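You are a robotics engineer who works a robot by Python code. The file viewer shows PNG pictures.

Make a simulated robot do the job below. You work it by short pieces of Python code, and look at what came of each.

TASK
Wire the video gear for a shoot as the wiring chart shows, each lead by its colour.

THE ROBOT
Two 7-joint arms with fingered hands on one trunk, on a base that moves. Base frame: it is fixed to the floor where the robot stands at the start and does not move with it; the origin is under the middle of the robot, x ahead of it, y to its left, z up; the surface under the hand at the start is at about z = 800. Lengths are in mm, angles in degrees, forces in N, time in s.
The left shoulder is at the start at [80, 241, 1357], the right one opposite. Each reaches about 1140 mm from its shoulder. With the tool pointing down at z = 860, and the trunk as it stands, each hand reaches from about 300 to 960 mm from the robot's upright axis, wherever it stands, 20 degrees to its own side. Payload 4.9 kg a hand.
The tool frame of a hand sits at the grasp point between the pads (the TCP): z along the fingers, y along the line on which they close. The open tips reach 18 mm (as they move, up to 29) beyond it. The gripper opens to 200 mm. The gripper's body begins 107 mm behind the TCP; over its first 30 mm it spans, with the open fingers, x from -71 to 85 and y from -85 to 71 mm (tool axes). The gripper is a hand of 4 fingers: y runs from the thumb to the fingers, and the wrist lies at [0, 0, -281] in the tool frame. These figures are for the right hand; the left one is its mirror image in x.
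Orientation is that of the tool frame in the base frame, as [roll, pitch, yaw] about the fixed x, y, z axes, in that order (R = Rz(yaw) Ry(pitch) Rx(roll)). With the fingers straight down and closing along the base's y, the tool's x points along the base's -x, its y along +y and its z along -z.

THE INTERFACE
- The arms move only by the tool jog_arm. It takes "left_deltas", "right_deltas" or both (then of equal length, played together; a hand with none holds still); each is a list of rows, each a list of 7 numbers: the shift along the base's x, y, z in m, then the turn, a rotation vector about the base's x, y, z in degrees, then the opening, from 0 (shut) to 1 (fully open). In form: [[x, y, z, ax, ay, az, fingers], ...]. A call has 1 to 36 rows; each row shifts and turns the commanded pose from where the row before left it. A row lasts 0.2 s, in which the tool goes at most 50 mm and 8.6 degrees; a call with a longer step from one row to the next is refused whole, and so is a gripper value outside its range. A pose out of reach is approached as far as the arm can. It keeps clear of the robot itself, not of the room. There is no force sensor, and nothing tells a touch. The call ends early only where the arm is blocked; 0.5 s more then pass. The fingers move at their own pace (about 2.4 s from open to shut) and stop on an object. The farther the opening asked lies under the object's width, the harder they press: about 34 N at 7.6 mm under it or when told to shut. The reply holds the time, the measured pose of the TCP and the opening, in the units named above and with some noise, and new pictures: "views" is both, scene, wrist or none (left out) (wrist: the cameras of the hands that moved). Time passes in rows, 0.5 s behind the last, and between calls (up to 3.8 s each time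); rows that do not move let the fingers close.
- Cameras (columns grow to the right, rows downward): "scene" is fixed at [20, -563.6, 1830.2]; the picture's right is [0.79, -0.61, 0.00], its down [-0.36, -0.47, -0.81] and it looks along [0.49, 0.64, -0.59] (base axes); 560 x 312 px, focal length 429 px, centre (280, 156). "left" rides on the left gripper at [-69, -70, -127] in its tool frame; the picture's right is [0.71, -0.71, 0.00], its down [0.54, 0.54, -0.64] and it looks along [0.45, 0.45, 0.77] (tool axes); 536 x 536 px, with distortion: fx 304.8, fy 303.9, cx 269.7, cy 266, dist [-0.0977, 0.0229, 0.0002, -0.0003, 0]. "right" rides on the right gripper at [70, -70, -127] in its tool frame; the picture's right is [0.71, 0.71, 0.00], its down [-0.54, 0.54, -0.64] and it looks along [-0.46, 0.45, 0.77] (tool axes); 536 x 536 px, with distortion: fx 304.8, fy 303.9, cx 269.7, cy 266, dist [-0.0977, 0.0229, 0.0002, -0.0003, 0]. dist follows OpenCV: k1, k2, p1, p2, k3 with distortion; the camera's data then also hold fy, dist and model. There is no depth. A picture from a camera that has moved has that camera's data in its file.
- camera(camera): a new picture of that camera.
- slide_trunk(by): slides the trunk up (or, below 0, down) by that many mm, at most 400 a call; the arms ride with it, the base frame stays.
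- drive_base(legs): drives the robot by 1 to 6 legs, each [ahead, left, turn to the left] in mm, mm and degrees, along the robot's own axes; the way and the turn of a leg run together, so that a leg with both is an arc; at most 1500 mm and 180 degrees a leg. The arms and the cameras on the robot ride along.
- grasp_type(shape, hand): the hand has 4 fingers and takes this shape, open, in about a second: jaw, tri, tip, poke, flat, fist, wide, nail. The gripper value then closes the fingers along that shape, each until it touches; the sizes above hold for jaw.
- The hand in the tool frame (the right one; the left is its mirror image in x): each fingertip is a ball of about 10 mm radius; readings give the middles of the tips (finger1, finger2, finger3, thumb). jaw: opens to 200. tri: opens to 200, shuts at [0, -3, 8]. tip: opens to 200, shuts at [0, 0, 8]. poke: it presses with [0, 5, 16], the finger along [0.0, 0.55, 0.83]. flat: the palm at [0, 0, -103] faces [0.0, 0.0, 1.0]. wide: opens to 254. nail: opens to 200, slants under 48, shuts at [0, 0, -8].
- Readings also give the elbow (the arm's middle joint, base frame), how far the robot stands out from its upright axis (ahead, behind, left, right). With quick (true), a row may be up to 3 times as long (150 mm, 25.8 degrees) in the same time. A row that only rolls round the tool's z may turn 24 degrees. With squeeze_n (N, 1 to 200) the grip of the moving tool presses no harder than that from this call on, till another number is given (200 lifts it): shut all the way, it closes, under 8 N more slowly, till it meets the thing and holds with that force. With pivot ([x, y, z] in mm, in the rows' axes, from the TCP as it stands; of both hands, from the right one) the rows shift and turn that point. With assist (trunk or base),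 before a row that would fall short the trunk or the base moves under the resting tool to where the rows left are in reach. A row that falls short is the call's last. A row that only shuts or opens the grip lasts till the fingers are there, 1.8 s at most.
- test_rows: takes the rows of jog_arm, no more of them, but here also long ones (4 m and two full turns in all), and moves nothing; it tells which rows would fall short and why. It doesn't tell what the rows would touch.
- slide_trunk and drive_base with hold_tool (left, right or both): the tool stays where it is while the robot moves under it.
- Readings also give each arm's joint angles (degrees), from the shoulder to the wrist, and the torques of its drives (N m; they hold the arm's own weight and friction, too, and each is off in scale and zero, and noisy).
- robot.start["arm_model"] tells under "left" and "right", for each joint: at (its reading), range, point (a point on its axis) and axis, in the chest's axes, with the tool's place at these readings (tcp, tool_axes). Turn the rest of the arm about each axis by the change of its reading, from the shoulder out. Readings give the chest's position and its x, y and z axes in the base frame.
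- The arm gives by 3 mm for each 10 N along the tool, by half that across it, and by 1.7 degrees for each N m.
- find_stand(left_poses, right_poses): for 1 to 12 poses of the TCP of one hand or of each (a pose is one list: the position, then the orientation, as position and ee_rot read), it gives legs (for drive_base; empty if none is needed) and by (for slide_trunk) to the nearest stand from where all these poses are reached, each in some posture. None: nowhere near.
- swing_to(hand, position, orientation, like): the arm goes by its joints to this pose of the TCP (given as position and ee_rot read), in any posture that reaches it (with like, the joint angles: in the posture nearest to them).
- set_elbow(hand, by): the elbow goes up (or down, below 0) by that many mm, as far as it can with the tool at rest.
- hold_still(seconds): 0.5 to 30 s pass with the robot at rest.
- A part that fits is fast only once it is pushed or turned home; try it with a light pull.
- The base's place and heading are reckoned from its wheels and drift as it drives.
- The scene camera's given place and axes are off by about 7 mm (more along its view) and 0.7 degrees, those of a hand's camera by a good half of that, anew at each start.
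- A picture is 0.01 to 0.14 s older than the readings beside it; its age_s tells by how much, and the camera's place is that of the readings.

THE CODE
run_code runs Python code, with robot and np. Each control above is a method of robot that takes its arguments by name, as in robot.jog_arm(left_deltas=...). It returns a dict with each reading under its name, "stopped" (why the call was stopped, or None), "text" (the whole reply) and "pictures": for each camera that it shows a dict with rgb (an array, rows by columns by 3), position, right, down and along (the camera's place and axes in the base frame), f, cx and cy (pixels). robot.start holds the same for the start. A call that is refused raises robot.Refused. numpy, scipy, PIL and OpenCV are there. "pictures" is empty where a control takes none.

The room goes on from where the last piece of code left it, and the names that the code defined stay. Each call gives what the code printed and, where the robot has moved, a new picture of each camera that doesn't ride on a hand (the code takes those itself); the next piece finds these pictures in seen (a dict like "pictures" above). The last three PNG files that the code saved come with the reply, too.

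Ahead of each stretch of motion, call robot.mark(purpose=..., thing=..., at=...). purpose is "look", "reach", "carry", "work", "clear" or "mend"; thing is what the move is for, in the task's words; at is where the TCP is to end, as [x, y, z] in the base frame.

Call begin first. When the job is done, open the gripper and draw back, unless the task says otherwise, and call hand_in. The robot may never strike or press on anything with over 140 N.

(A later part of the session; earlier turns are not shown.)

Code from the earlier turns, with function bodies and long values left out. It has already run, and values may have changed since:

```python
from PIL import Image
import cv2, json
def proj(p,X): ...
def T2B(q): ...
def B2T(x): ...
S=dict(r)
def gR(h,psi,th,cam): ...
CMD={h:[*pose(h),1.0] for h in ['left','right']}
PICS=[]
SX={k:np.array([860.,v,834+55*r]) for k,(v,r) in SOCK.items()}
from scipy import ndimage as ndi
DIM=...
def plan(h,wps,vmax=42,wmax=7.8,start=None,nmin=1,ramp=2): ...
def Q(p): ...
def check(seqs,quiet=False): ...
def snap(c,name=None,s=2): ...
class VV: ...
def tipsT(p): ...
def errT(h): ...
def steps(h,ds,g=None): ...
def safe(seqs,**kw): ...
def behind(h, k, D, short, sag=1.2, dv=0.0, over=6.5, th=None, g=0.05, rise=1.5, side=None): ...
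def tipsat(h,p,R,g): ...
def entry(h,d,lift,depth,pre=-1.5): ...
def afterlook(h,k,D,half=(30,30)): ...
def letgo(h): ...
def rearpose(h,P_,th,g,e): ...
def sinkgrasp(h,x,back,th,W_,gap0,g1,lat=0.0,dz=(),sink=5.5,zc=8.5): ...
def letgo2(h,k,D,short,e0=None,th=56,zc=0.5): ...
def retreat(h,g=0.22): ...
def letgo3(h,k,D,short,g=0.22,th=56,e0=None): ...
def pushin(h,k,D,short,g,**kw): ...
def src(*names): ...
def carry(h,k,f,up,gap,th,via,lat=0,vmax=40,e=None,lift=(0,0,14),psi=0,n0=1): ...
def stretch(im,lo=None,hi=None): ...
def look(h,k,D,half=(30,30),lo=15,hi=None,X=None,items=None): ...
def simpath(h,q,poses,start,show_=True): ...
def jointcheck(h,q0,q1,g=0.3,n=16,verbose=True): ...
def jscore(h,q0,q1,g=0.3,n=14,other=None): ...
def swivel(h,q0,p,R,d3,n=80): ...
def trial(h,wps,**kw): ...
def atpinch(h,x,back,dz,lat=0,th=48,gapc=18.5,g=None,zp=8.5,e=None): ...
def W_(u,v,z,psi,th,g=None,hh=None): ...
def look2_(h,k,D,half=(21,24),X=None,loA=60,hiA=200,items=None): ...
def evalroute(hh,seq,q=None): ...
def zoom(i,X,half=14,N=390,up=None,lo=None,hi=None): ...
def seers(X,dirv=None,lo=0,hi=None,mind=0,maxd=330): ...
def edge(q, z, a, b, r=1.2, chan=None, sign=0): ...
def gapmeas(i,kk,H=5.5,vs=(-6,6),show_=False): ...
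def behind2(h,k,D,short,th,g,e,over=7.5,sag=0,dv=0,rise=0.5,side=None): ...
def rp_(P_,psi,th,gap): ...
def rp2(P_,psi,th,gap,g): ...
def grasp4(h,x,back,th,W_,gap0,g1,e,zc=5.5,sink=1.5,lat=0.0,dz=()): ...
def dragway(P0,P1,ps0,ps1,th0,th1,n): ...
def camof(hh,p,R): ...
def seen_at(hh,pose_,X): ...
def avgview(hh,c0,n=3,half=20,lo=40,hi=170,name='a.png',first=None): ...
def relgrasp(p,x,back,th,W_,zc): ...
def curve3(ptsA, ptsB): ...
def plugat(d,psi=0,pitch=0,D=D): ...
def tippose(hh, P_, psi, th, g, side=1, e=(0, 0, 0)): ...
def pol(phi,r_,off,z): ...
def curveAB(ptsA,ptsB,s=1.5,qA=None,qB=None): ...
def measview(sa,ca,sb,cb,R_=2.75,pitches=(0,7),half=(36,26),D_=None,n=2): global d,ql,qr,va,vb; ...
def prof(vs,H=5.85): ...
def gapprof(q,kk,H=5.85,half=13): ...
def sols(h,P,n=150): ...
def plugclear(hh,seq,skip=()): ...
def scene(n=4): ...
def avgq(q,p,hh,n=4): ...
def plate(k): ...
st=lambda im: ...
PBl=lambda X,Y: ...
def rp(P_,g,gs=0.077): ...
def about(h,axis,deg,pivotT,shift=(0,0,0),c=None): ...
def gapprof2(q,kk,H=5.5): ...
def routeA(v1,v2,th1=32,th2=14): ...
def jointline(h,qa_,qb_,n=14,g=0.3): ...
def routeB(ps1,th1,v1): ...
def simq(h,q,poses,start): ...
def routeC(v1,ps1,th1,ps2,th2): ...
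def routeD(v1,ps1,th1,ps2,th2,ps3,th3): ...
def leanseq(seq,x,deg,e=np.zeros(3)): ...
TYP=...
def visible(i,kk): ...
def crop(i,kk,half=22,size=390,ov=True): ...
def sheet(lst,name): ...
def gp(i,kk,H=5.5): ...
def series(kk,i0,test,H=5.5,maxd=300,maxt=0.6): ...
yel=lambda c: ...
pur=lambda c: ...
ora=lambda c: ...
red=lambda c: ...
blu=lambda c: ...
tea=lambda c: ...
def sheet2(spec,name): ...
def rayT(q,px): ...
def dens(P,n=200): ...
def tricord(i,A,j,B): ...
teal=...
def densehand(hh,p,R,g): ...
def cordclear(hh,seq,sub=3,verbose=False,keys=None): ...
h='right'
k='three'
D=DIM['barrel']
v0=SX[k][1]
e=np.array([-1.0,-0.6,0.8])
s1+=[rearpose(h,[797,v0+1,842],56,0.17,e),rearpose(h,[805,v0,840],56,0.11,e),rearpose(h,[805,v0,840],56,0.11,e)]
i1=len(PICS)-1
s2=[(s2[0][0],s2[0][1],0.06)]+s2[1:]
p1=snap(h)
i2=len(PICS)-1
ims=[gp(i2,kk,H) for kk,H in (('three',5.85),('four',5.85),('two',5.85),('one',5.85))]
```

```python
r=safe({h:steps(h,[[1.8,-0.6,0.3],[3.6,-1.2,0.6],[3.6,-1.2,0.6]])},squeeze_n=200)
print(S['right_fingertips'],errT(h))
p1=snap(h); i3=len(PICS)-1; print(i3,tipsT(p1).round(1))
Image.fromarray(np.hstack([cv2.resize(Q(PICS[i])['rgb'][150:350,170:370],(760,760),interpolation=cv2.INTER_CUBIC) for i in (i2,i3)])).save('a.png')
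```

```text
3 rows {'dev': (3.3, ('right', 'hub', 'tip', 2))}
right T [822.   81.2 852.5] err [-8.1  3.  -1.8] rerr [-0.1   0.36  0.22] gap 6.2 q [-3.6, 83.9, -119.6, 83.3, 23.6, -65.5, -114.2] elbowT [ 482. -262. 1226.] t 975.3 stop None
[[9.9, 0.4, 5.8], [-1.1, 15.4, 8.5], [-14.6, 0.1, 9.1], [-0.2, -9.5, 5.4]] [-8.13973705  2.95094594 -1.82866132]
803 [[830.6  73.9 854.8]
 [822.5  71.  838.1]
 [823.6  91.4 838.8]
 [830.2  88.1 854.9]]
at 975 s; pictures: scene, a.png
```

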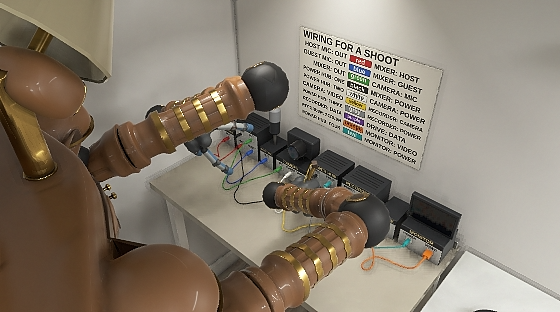

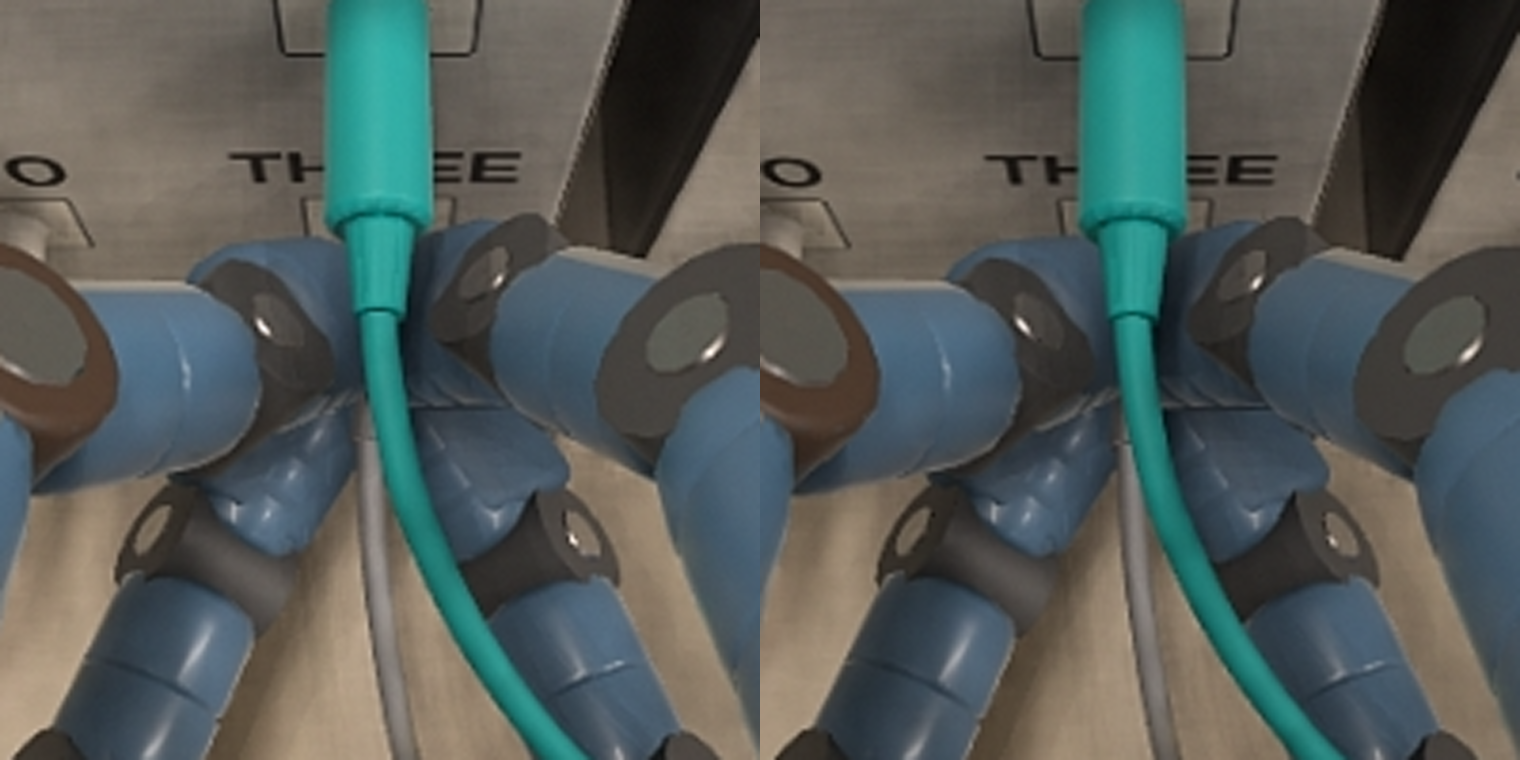

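```python
def rect(qq,kk,H,u0=-20,u1=-52,vh=8,sc=25):
    s_=SX[kk]; uu=np.linspace(u0,u1,int(abs(u1-u0)*sc)); vv_=np.linspace(vh,-vh,2*vh*sc)
    X=np.zeros((len(uu),len(vv_),3)); X[...,0]=s_[0]+uu[:,None]; X[...,1]=s_[1]+vv_; X[...,2]=s_[2]+H
    uv=proj(qq,T2B(X)); im=np.stack([ndi.map_coordinates(qq['rgb'][...,c].astype(float),[uv[...,1],uv[...,0]],order=3) for c in range(3)],-1)
    im=np.clip(im/np.percentile(im,98)*240,0,255).astype(np.uint8).copy()
    for u_ in range(u0,u1,-2): cv2.putText(im,str(u_),(2,int((u0-u_)*sc)+4),0,0.45,(0,255,255),1); cv2.line(im,(35,int((u0-u_)*sc)),(50,int((u0-u_)*sc)),(0,255,255),1)
    return im
q3=avgq(Q(p1),p1,h,6)
Image.fromarray(np.hstack([rect(Q(PICS[801]),'three',2.5),rect(Q(PICS[801]),'four',2.5),rect(q3,'three',2.5),rect(q3,'four',2.5)])).save('a.png')
for qq in (Q(PICS[801]),q3):
    Image.fromarray(np.hstack([rect(qq,'three',9.3,8,-10,16),rect(qq,'four',9.3,8,-10,16)])).save('b.png' if qq is q3 else 'c.png')
```

```text
at 975 s; pictures: a.png, c.png, b.png
```

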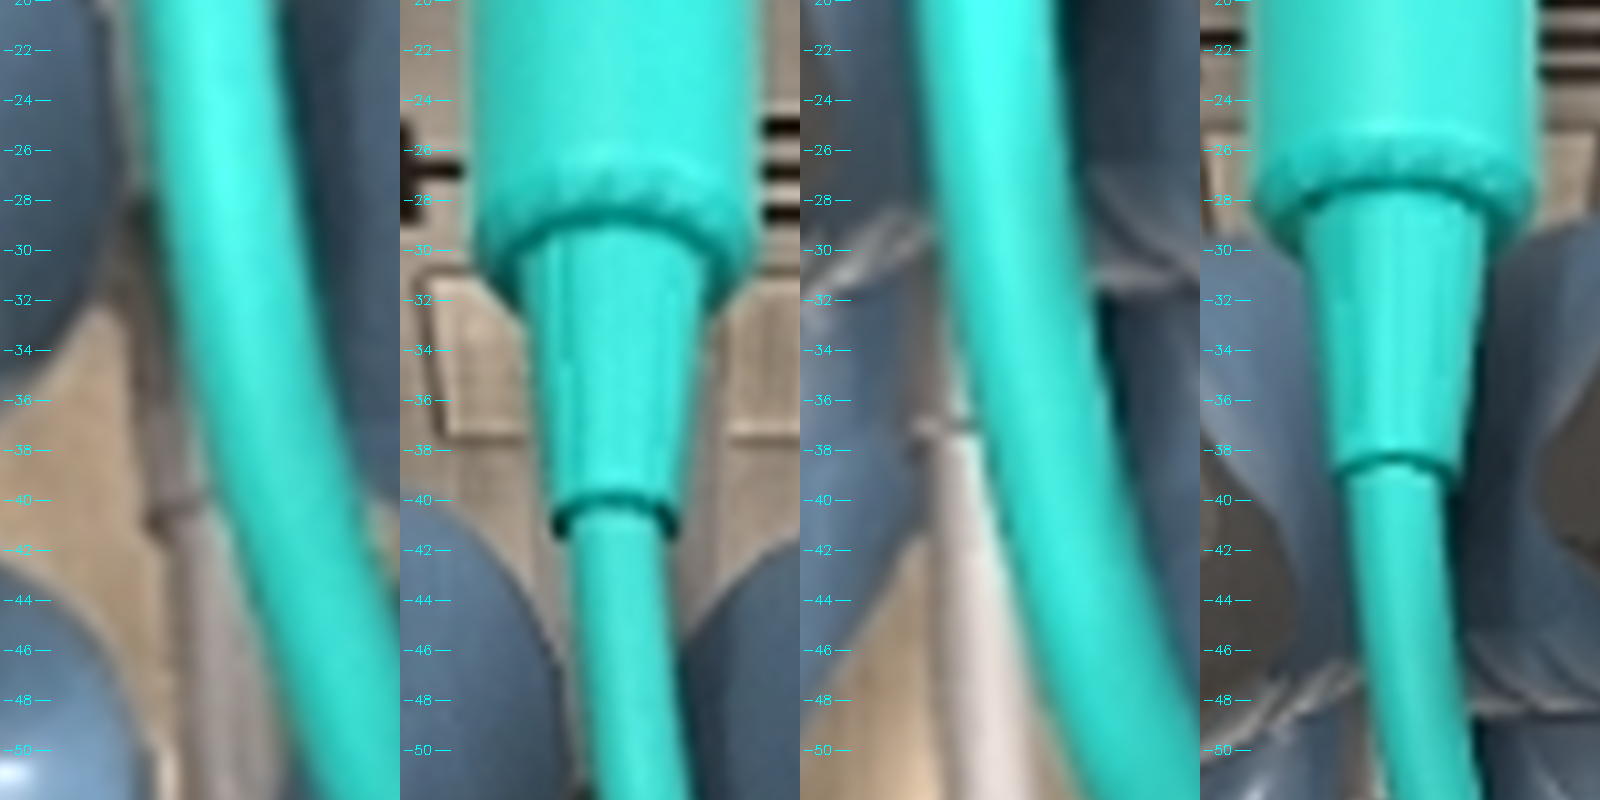

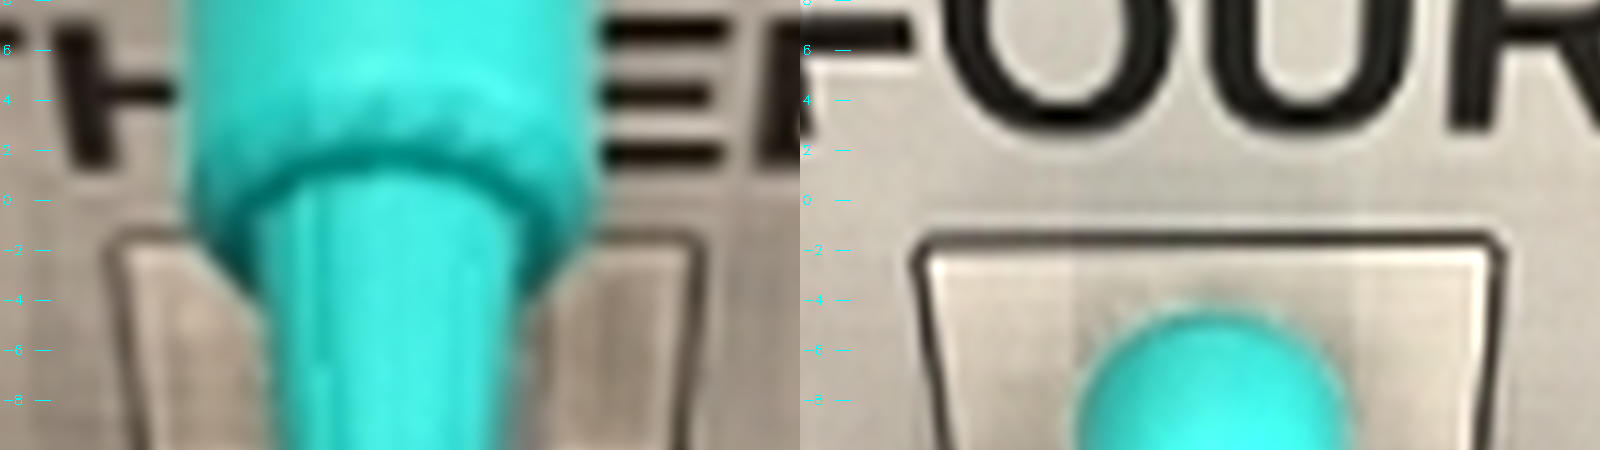

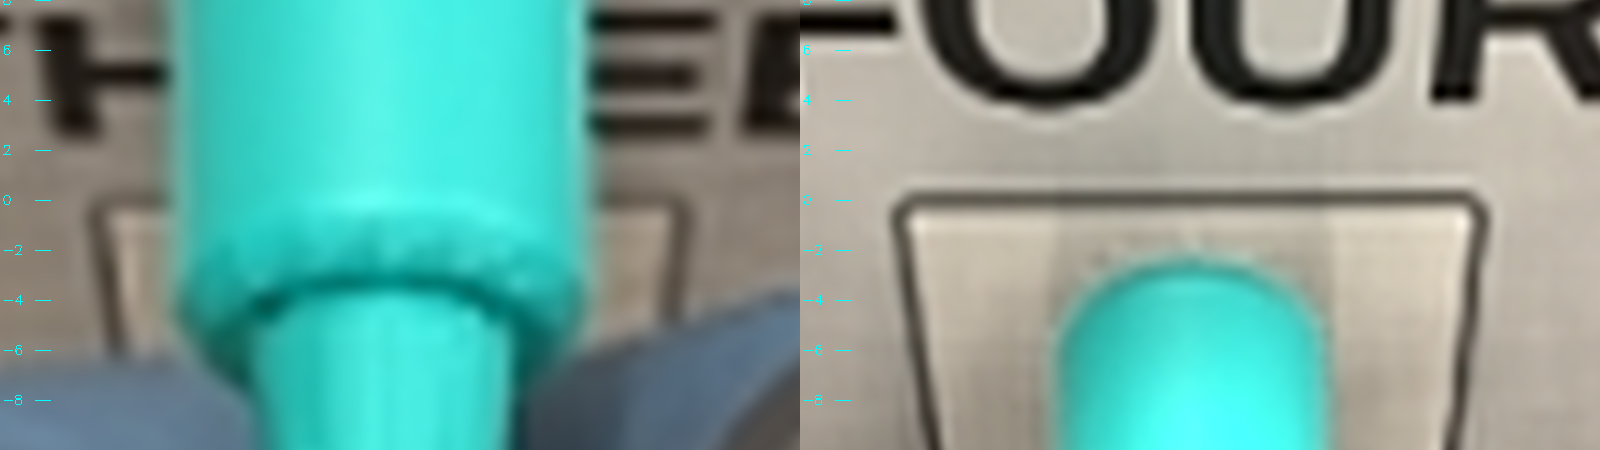

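```python
e=np.array([-0.5,-0.6,0.3])
c=CMD[h]; s3=[(c[0]+T2B(d),c[1],g_) for d,g_ in (([-4,0,-0.5],0.025),([-7,1,-1],0.11),([-10,1.5,-0.5],0.11))]
s3+=[rearpose(h,[806,v0+0.5,841],56,0.14,e),rearpose(h,[793,v0+1,842],56,0.2,e)]
st=s3[-1]
s3+=plan(h,[rearpose(h,[778,v0+3,844],56,0.28,e),rearpose(h,[752,v0+6,846],56,0.3,e),rearpose(h,[735,v0+8,864],56,0.3,e),rearpose(h,[735,v0+22,892],56,0.3,e)],vmax=22,start=st)
print(cordclear(h,s3[2:],keys=1,verbose=True))
robot.mark(purpose='clear',thing='grey lead, power hub THREE plug',at=[float(x) for x in s3[-1][0]])
r=safe({h:s3},squeeze_n=200)
p1=snap(h); i4=len(PICS)-1; print(i4,S['right_fingertips'],errT(h))
Image.fromarray(Q(p1)['rgb']).resize((1340,1340),Image.BICUBIC).save('a.png')
ims=[gp(i4,kk,H) for kk,H in (('three',5.85),('four',5.85),('two',5.85),('one',5.85))]
Image.fromarray(np.hstack(ims)).save('b.png')
```

```text
0 [820.  80. 854.] 0.11 {'teal': (np.float64(-3.1), 'f1:2.2'), 'four': (np.float64(12.0), 'f0:1.0'), 'one': (np.float64(12.5), 'f3:1.5'), 'face': (np.float64(10.4), 'f0:0.0')}
1 [809.  81. 859.] 0.14 {'teal': (np.float64(-2.5), 'f1:2.2'), 'four': (np.float64(11.8), 'f0:0.8'), 'face': (np.float64(13.6), 'f0:0.0')}
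2 [799.  81. 864.] 0.2 {'teal': (np.float64(0.7), 'f1:2.0'), 'four': (np.float64(12.4), 'f0:0.4')}
3 [790.  83. 867.] 0.3 {'teal': (np.float64(2.5), 'f1:1.8')}
4 [772.  85. 872.] 0.3 {'teal': (np.float64(4.8), 'f0:0.0')}
5 [756.  87. 880.] 0.3 {'teal': (np.float64(3.8), 'f0:0.0')}
6 [747.  91. 895.] 0.3 {'teal': (np.float64(10.4), 'f0:0.0')}
7 [745.  98. 911.] 0.3 {}
8 [745. 102. 920.] 0.3 {}
{'grey': (np.float64(21.7), 'f1:2.0', 2), 'teal': (np.float64(-3.1), 'f1:2.2', 0), 'four': (np.float64(11.8), 'f0:0.8', 1), 'one': (np.float64(12.5), 'f3:1.5', 0), 'face': (np.float64(10.4), 'f0:0.0', 0)}
11 rows {'dev': (6.9, ('right', 'hub', 'tip', 1))}
right T [743.3 101.  919.4] err [-1.4 -1.3 -0.2] rerr [-0.08 -0.09 -0.09] gap 60.2 q [-2.7, 89.3, -116.5, 99.1, 26.7, -78.6, -111.3] elbowT [ 485. -270. 1263.] t 978.0 stop None
810 [[39.4, -0.1, 8.4], [0.0, 40.3, 9.0], [-39.5, 0.7, 7.5], [-0.4, -39.5, 7.3]] [-1.35444658 -1.33071408 -0.2222668 ]
at 978 s; pictures: scene, a.png, b.png
```

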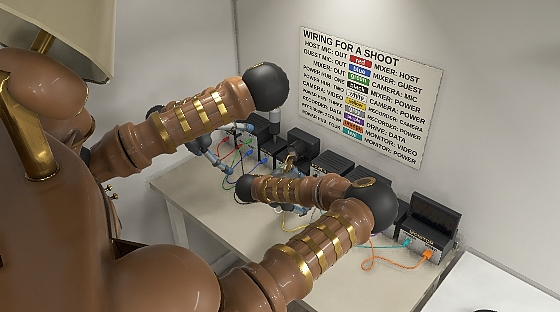

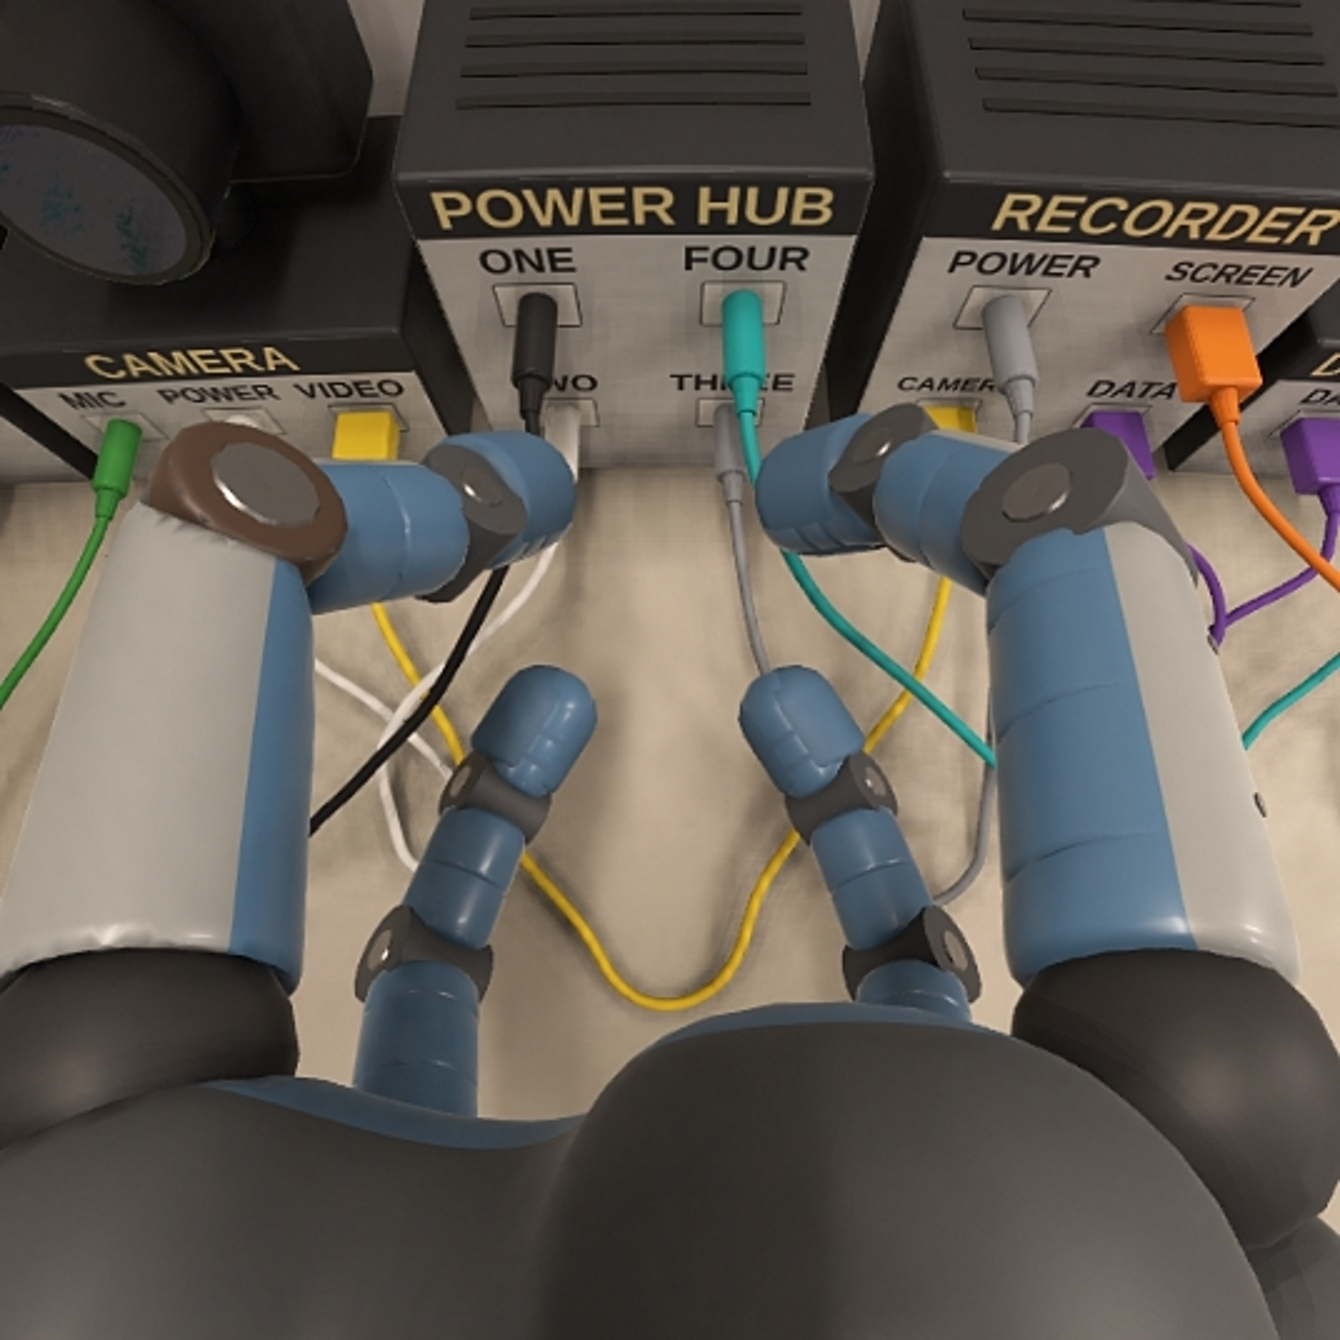

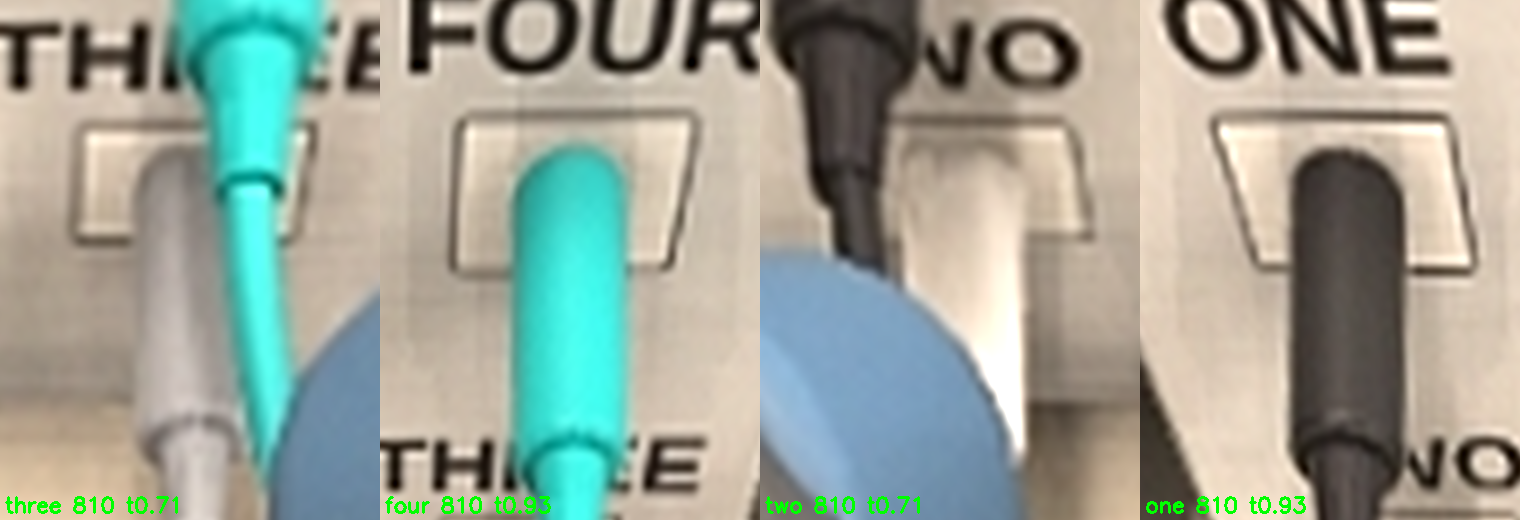

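```python
p1=snap(h); i5=len(PICS)-1; qq=avgq(Q(p1),p1,h,6)
def gpq(q,kk,H):
    s_=SX[kk]; cam=B2T(q['position']); tana=(s_[0]-cam[0])/(cam[2]-s_[2]-H)
    uu=np.linspace(14,-38,520); vv_=np.linspace(19,-19,380)
    X=np.zeros((520,380,3)); X[...,0]=s_[0]+uu[:,None]; X[...,1]=s_[1]+vv_; X[...,2]=s_[2]+H
    uv=proj(q,T2B(X)); im=np.stack([ndi.map_coordinates(q['rgb'][...,c].astype(float),[uv[...,1],uv[...,0]],order=3) for c in range(3)],-1)
    im=np.clip(im/max(np.percentile(im,97),1)*240,0,255).astype(np.uint8).copy()
    cv2.putText(im,f'{kk} t{tana:.2f}',(5,512),0,0.7,(0,255,0),2); return im
HH=lambda kk: (DIM[TYP.get(kk,'barrel')]['H'] or DIM[TYP.get(kk,'barrel')]['W'])/2
ks=['c_mic','c_power','c_video','three','r_power','r_camera','r_data','r_screen']
ims=[gpq(qq,kk,HH(kk)) for kk in ks]
Image.fromarray(np.vstack([np.hstack(ims[:4]),np.hstack(ims[4:])])).save('b.png')
```

```text
at 978 s; pictures: b.png
```

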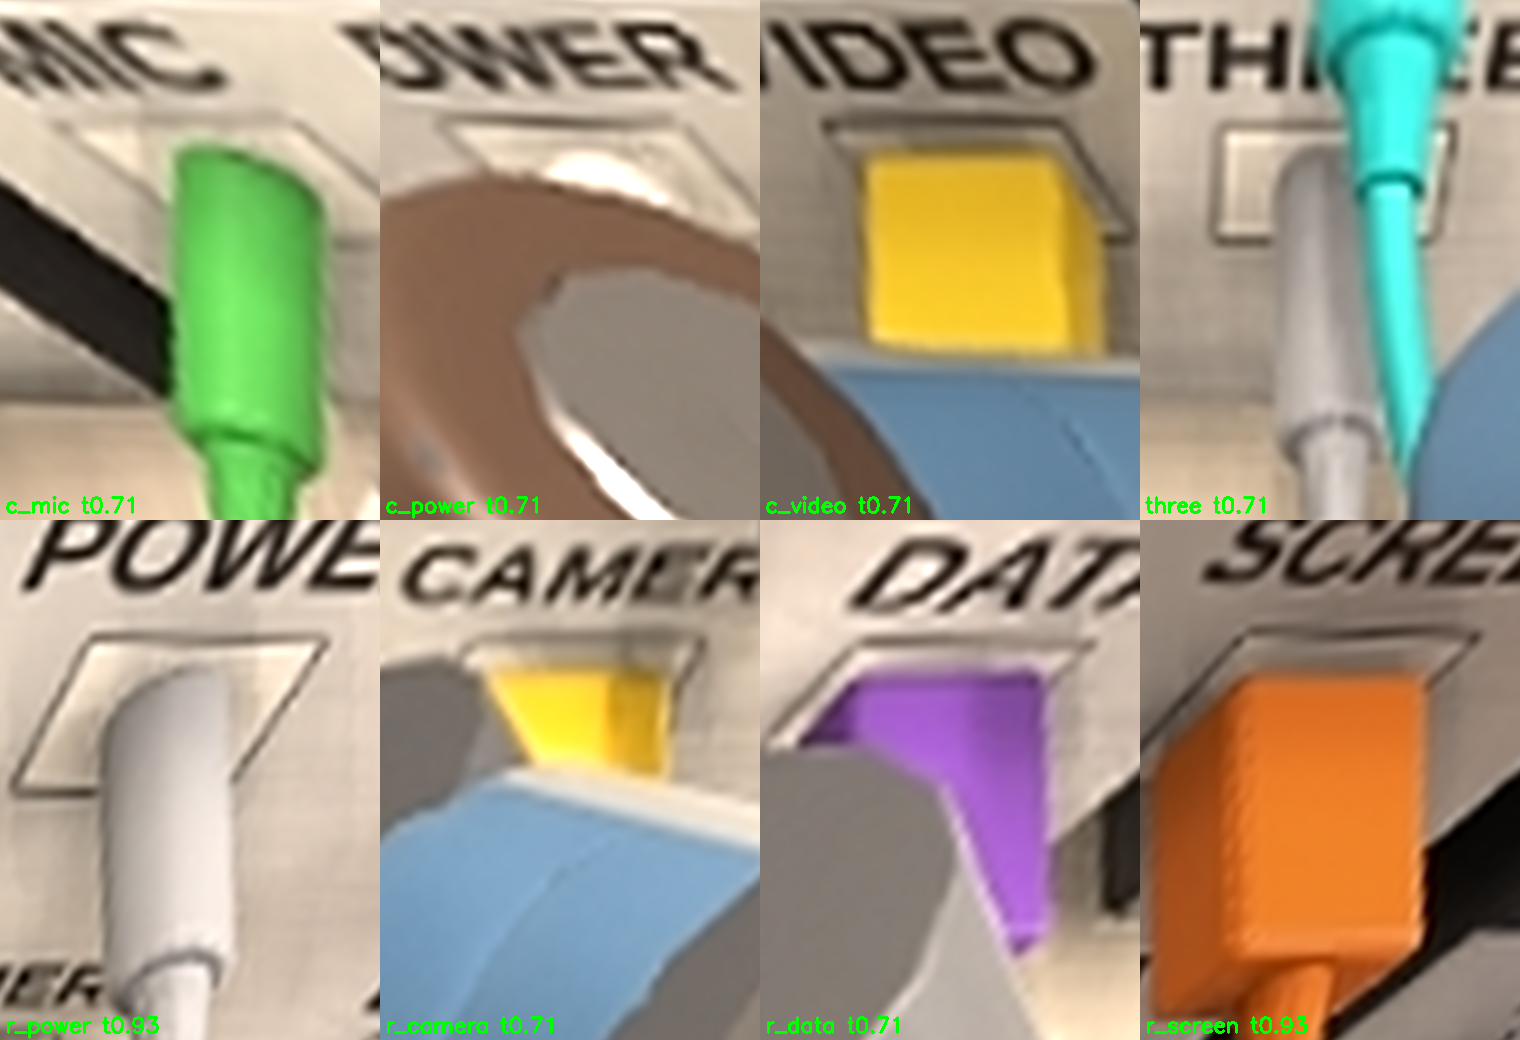

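```python
c=CMD[h]
s4=plan(h,[(c[0]+T2B([-25,-10,40]),c[1],0.45),(T2B([650,-40,1030]),gR(h,8,55,'top'),1.0)],vmax=36)
s4+=[s4[-1]]*3
print(cordclear(h,s4)); print(check({h:s4},quiet=True))
robot.mark(purpose='clear',thing='wired video gear',at=[float(x) for x in s4[-1][0]])
r=safe({h:s4},squeeze_n=200)
```

```text
{}
{'wall': (493.3, ('right', 'tip', 1)), 'back': (215.9, ('right', 'tip', 1)), 'table': (79.7, ('right', 'tip', 1)), 'dev': (83.6, ('right', 'hub', 'tip', 0)), 'arms': (131.4, ('upper', 'wrist', 4))}
10 rows {}
right T [ 648.6  -42.  1031.5] err [-1.4 -2.   1.5] rerr [-0.02 -0.14 -0.07] gap 200.1 q [21.1, 102.3, -113.5, 131.4, 26.1, -76.9, -112.8] elbowT [ 435. -444. 1376.] t 980.0 stop None
at 980 s; pictures: scene
```

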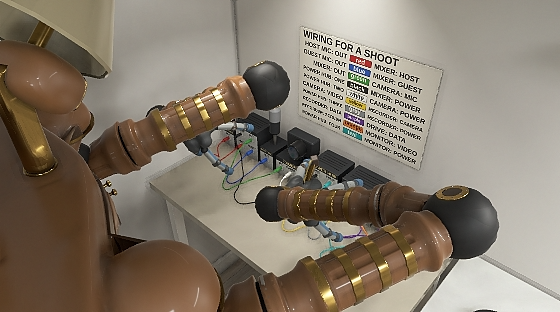

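```python
pr=snap('right'); qr=avgq(Q(pr),pr,'right',5); pl=snap('left'); ql=avgq(Q(pl),pl,'left',5)
Image.fromarray(qr['rgb'][:380]).resize((1474,1045),Image.BICUBIC).save('a.png')
Image.fromarray(ql['rgb'][:380]).resize((1474,1045),Image.BICUBIC).save('b.png')
sc=np.mean([robot.camera(camera='scene')['pictures']['scene']['rgb'].astype(float) for _ in range(5)],0).round().astype(np.uint8)
Image.fromarray(sc[15:180,285:455]).resize((1190,1155),Image.BICUBIC).save('c.png')
print(S['left_fingertips'],S['right_fingertips'])
```

```text
[[-109.5, 0.8, 7.9], [-0.4, 110.3, 8.5], [110.3, -0.1, 8.3], [-0.2, -110.8, 7.9]] [[109.8, 0.1, 8.6], [0.3, 110.2, 9.2], [-110.6, 0.4, 9.4], [0.2, -110.5, 9.2]]
at 980 s; pictures: a.png, b.png, c.png
```

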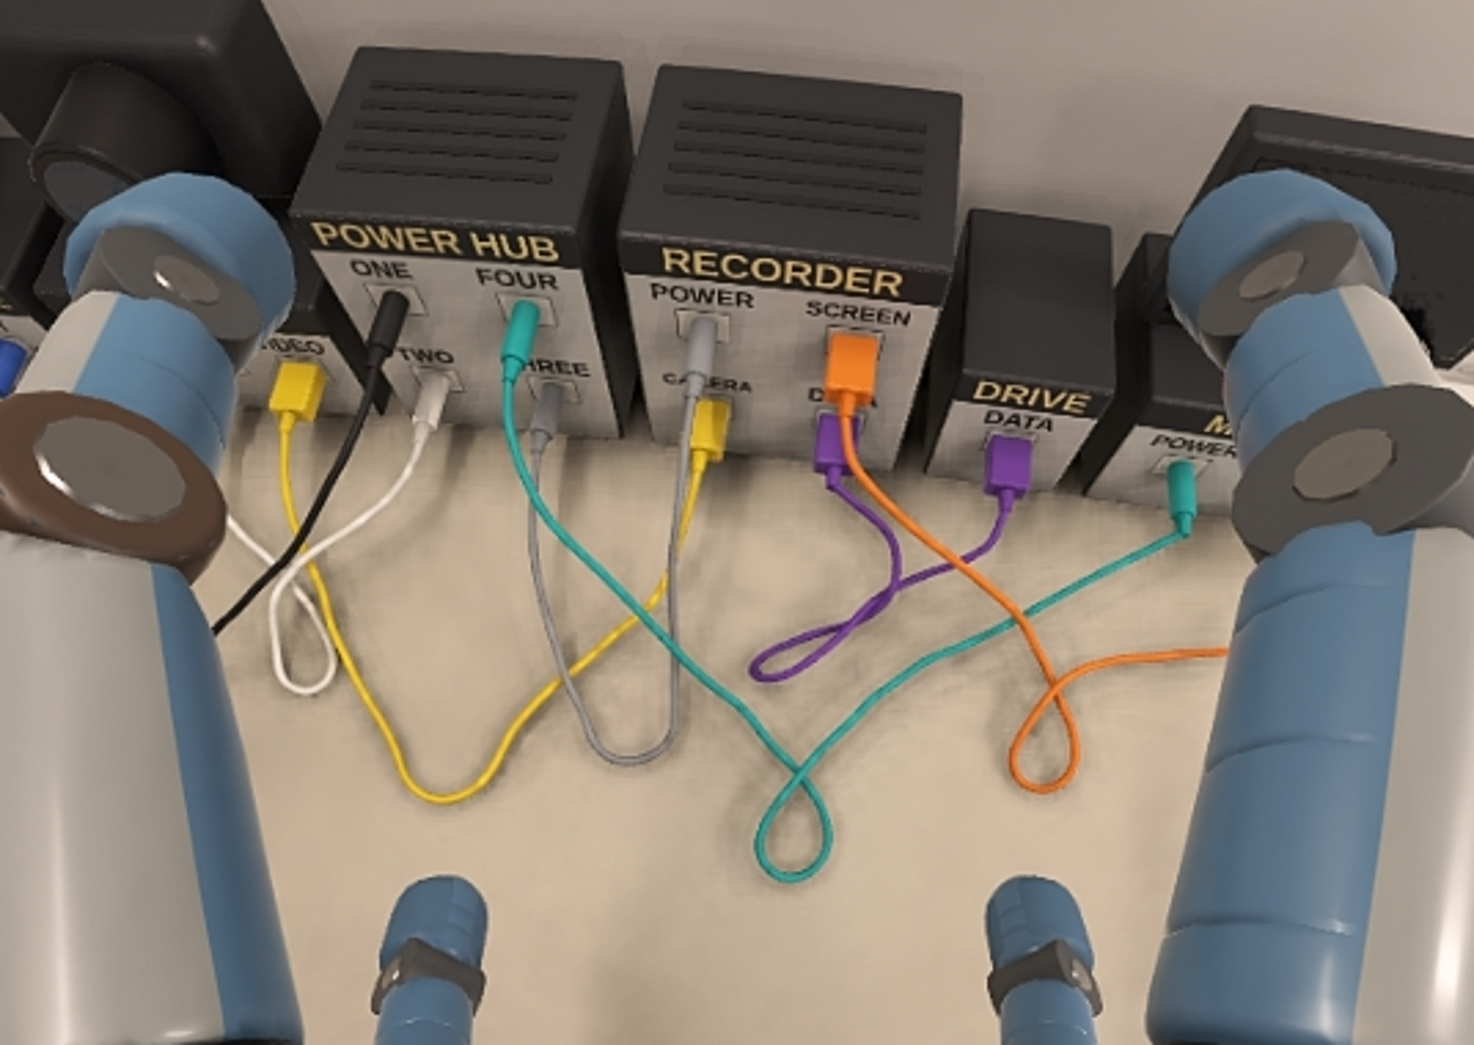

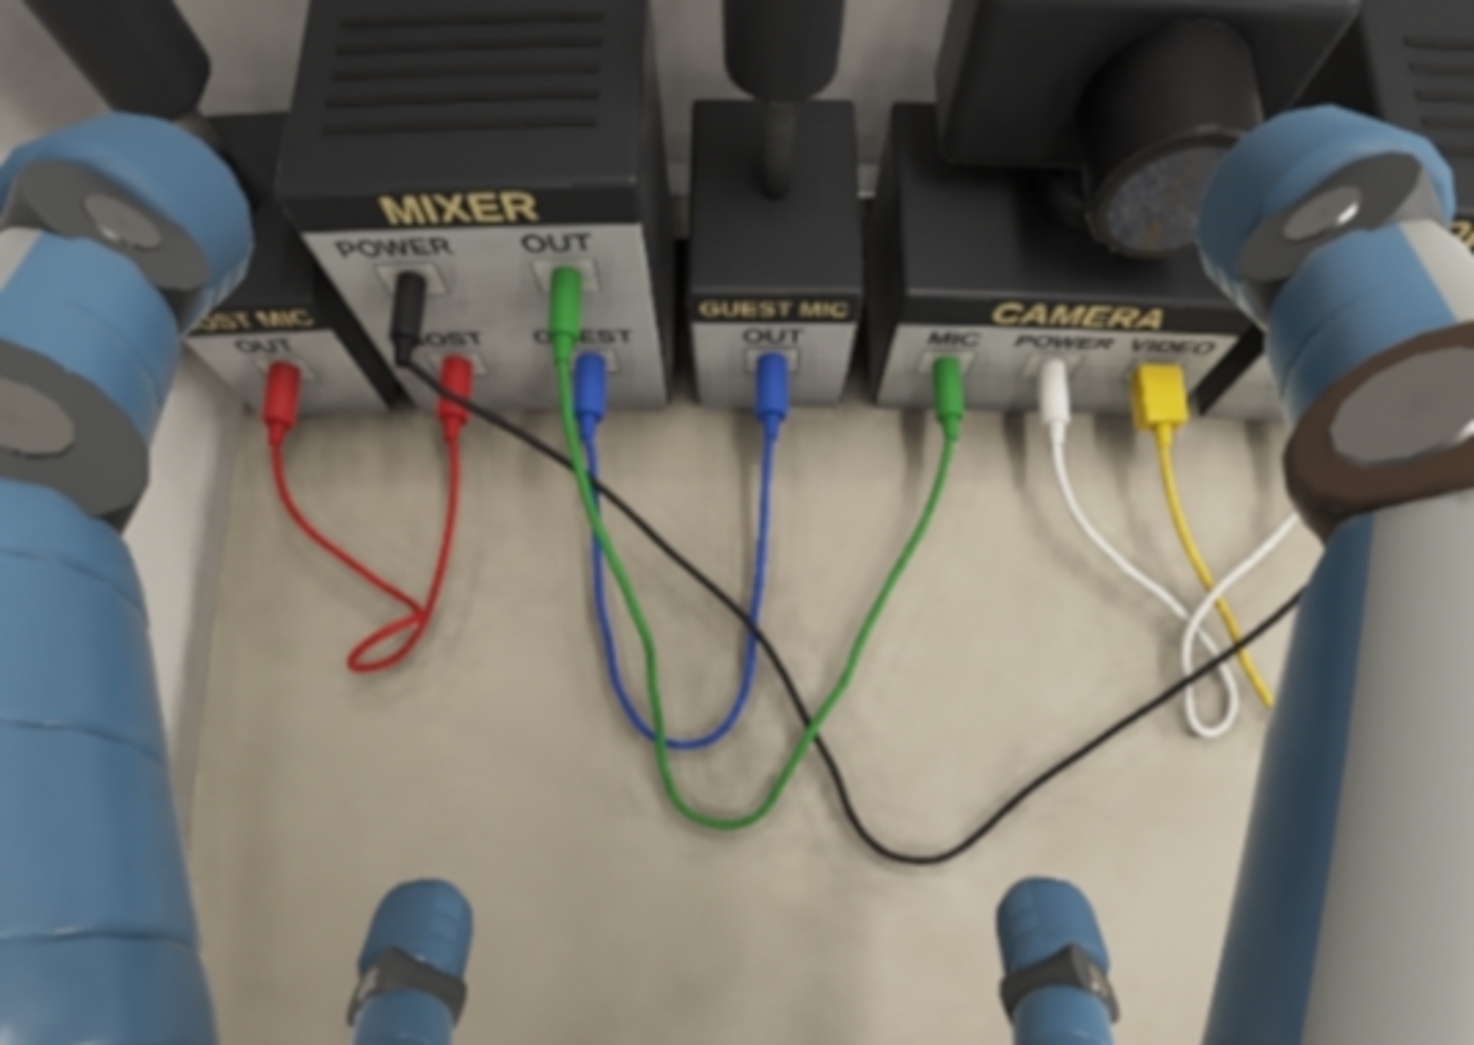

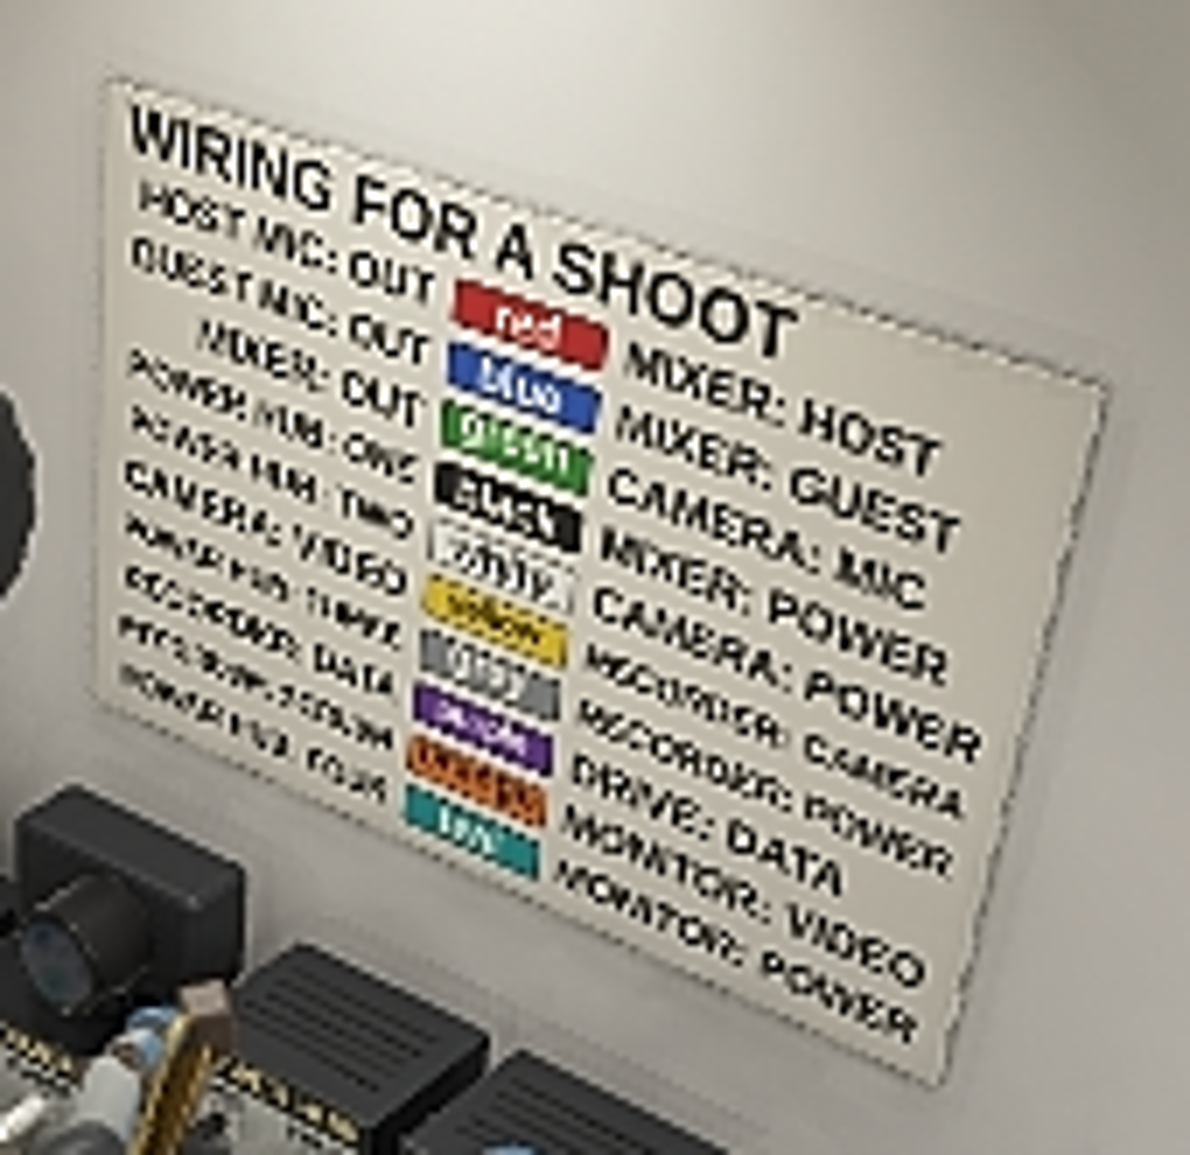

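Request:
hand_in()

```text
Handed in.
```

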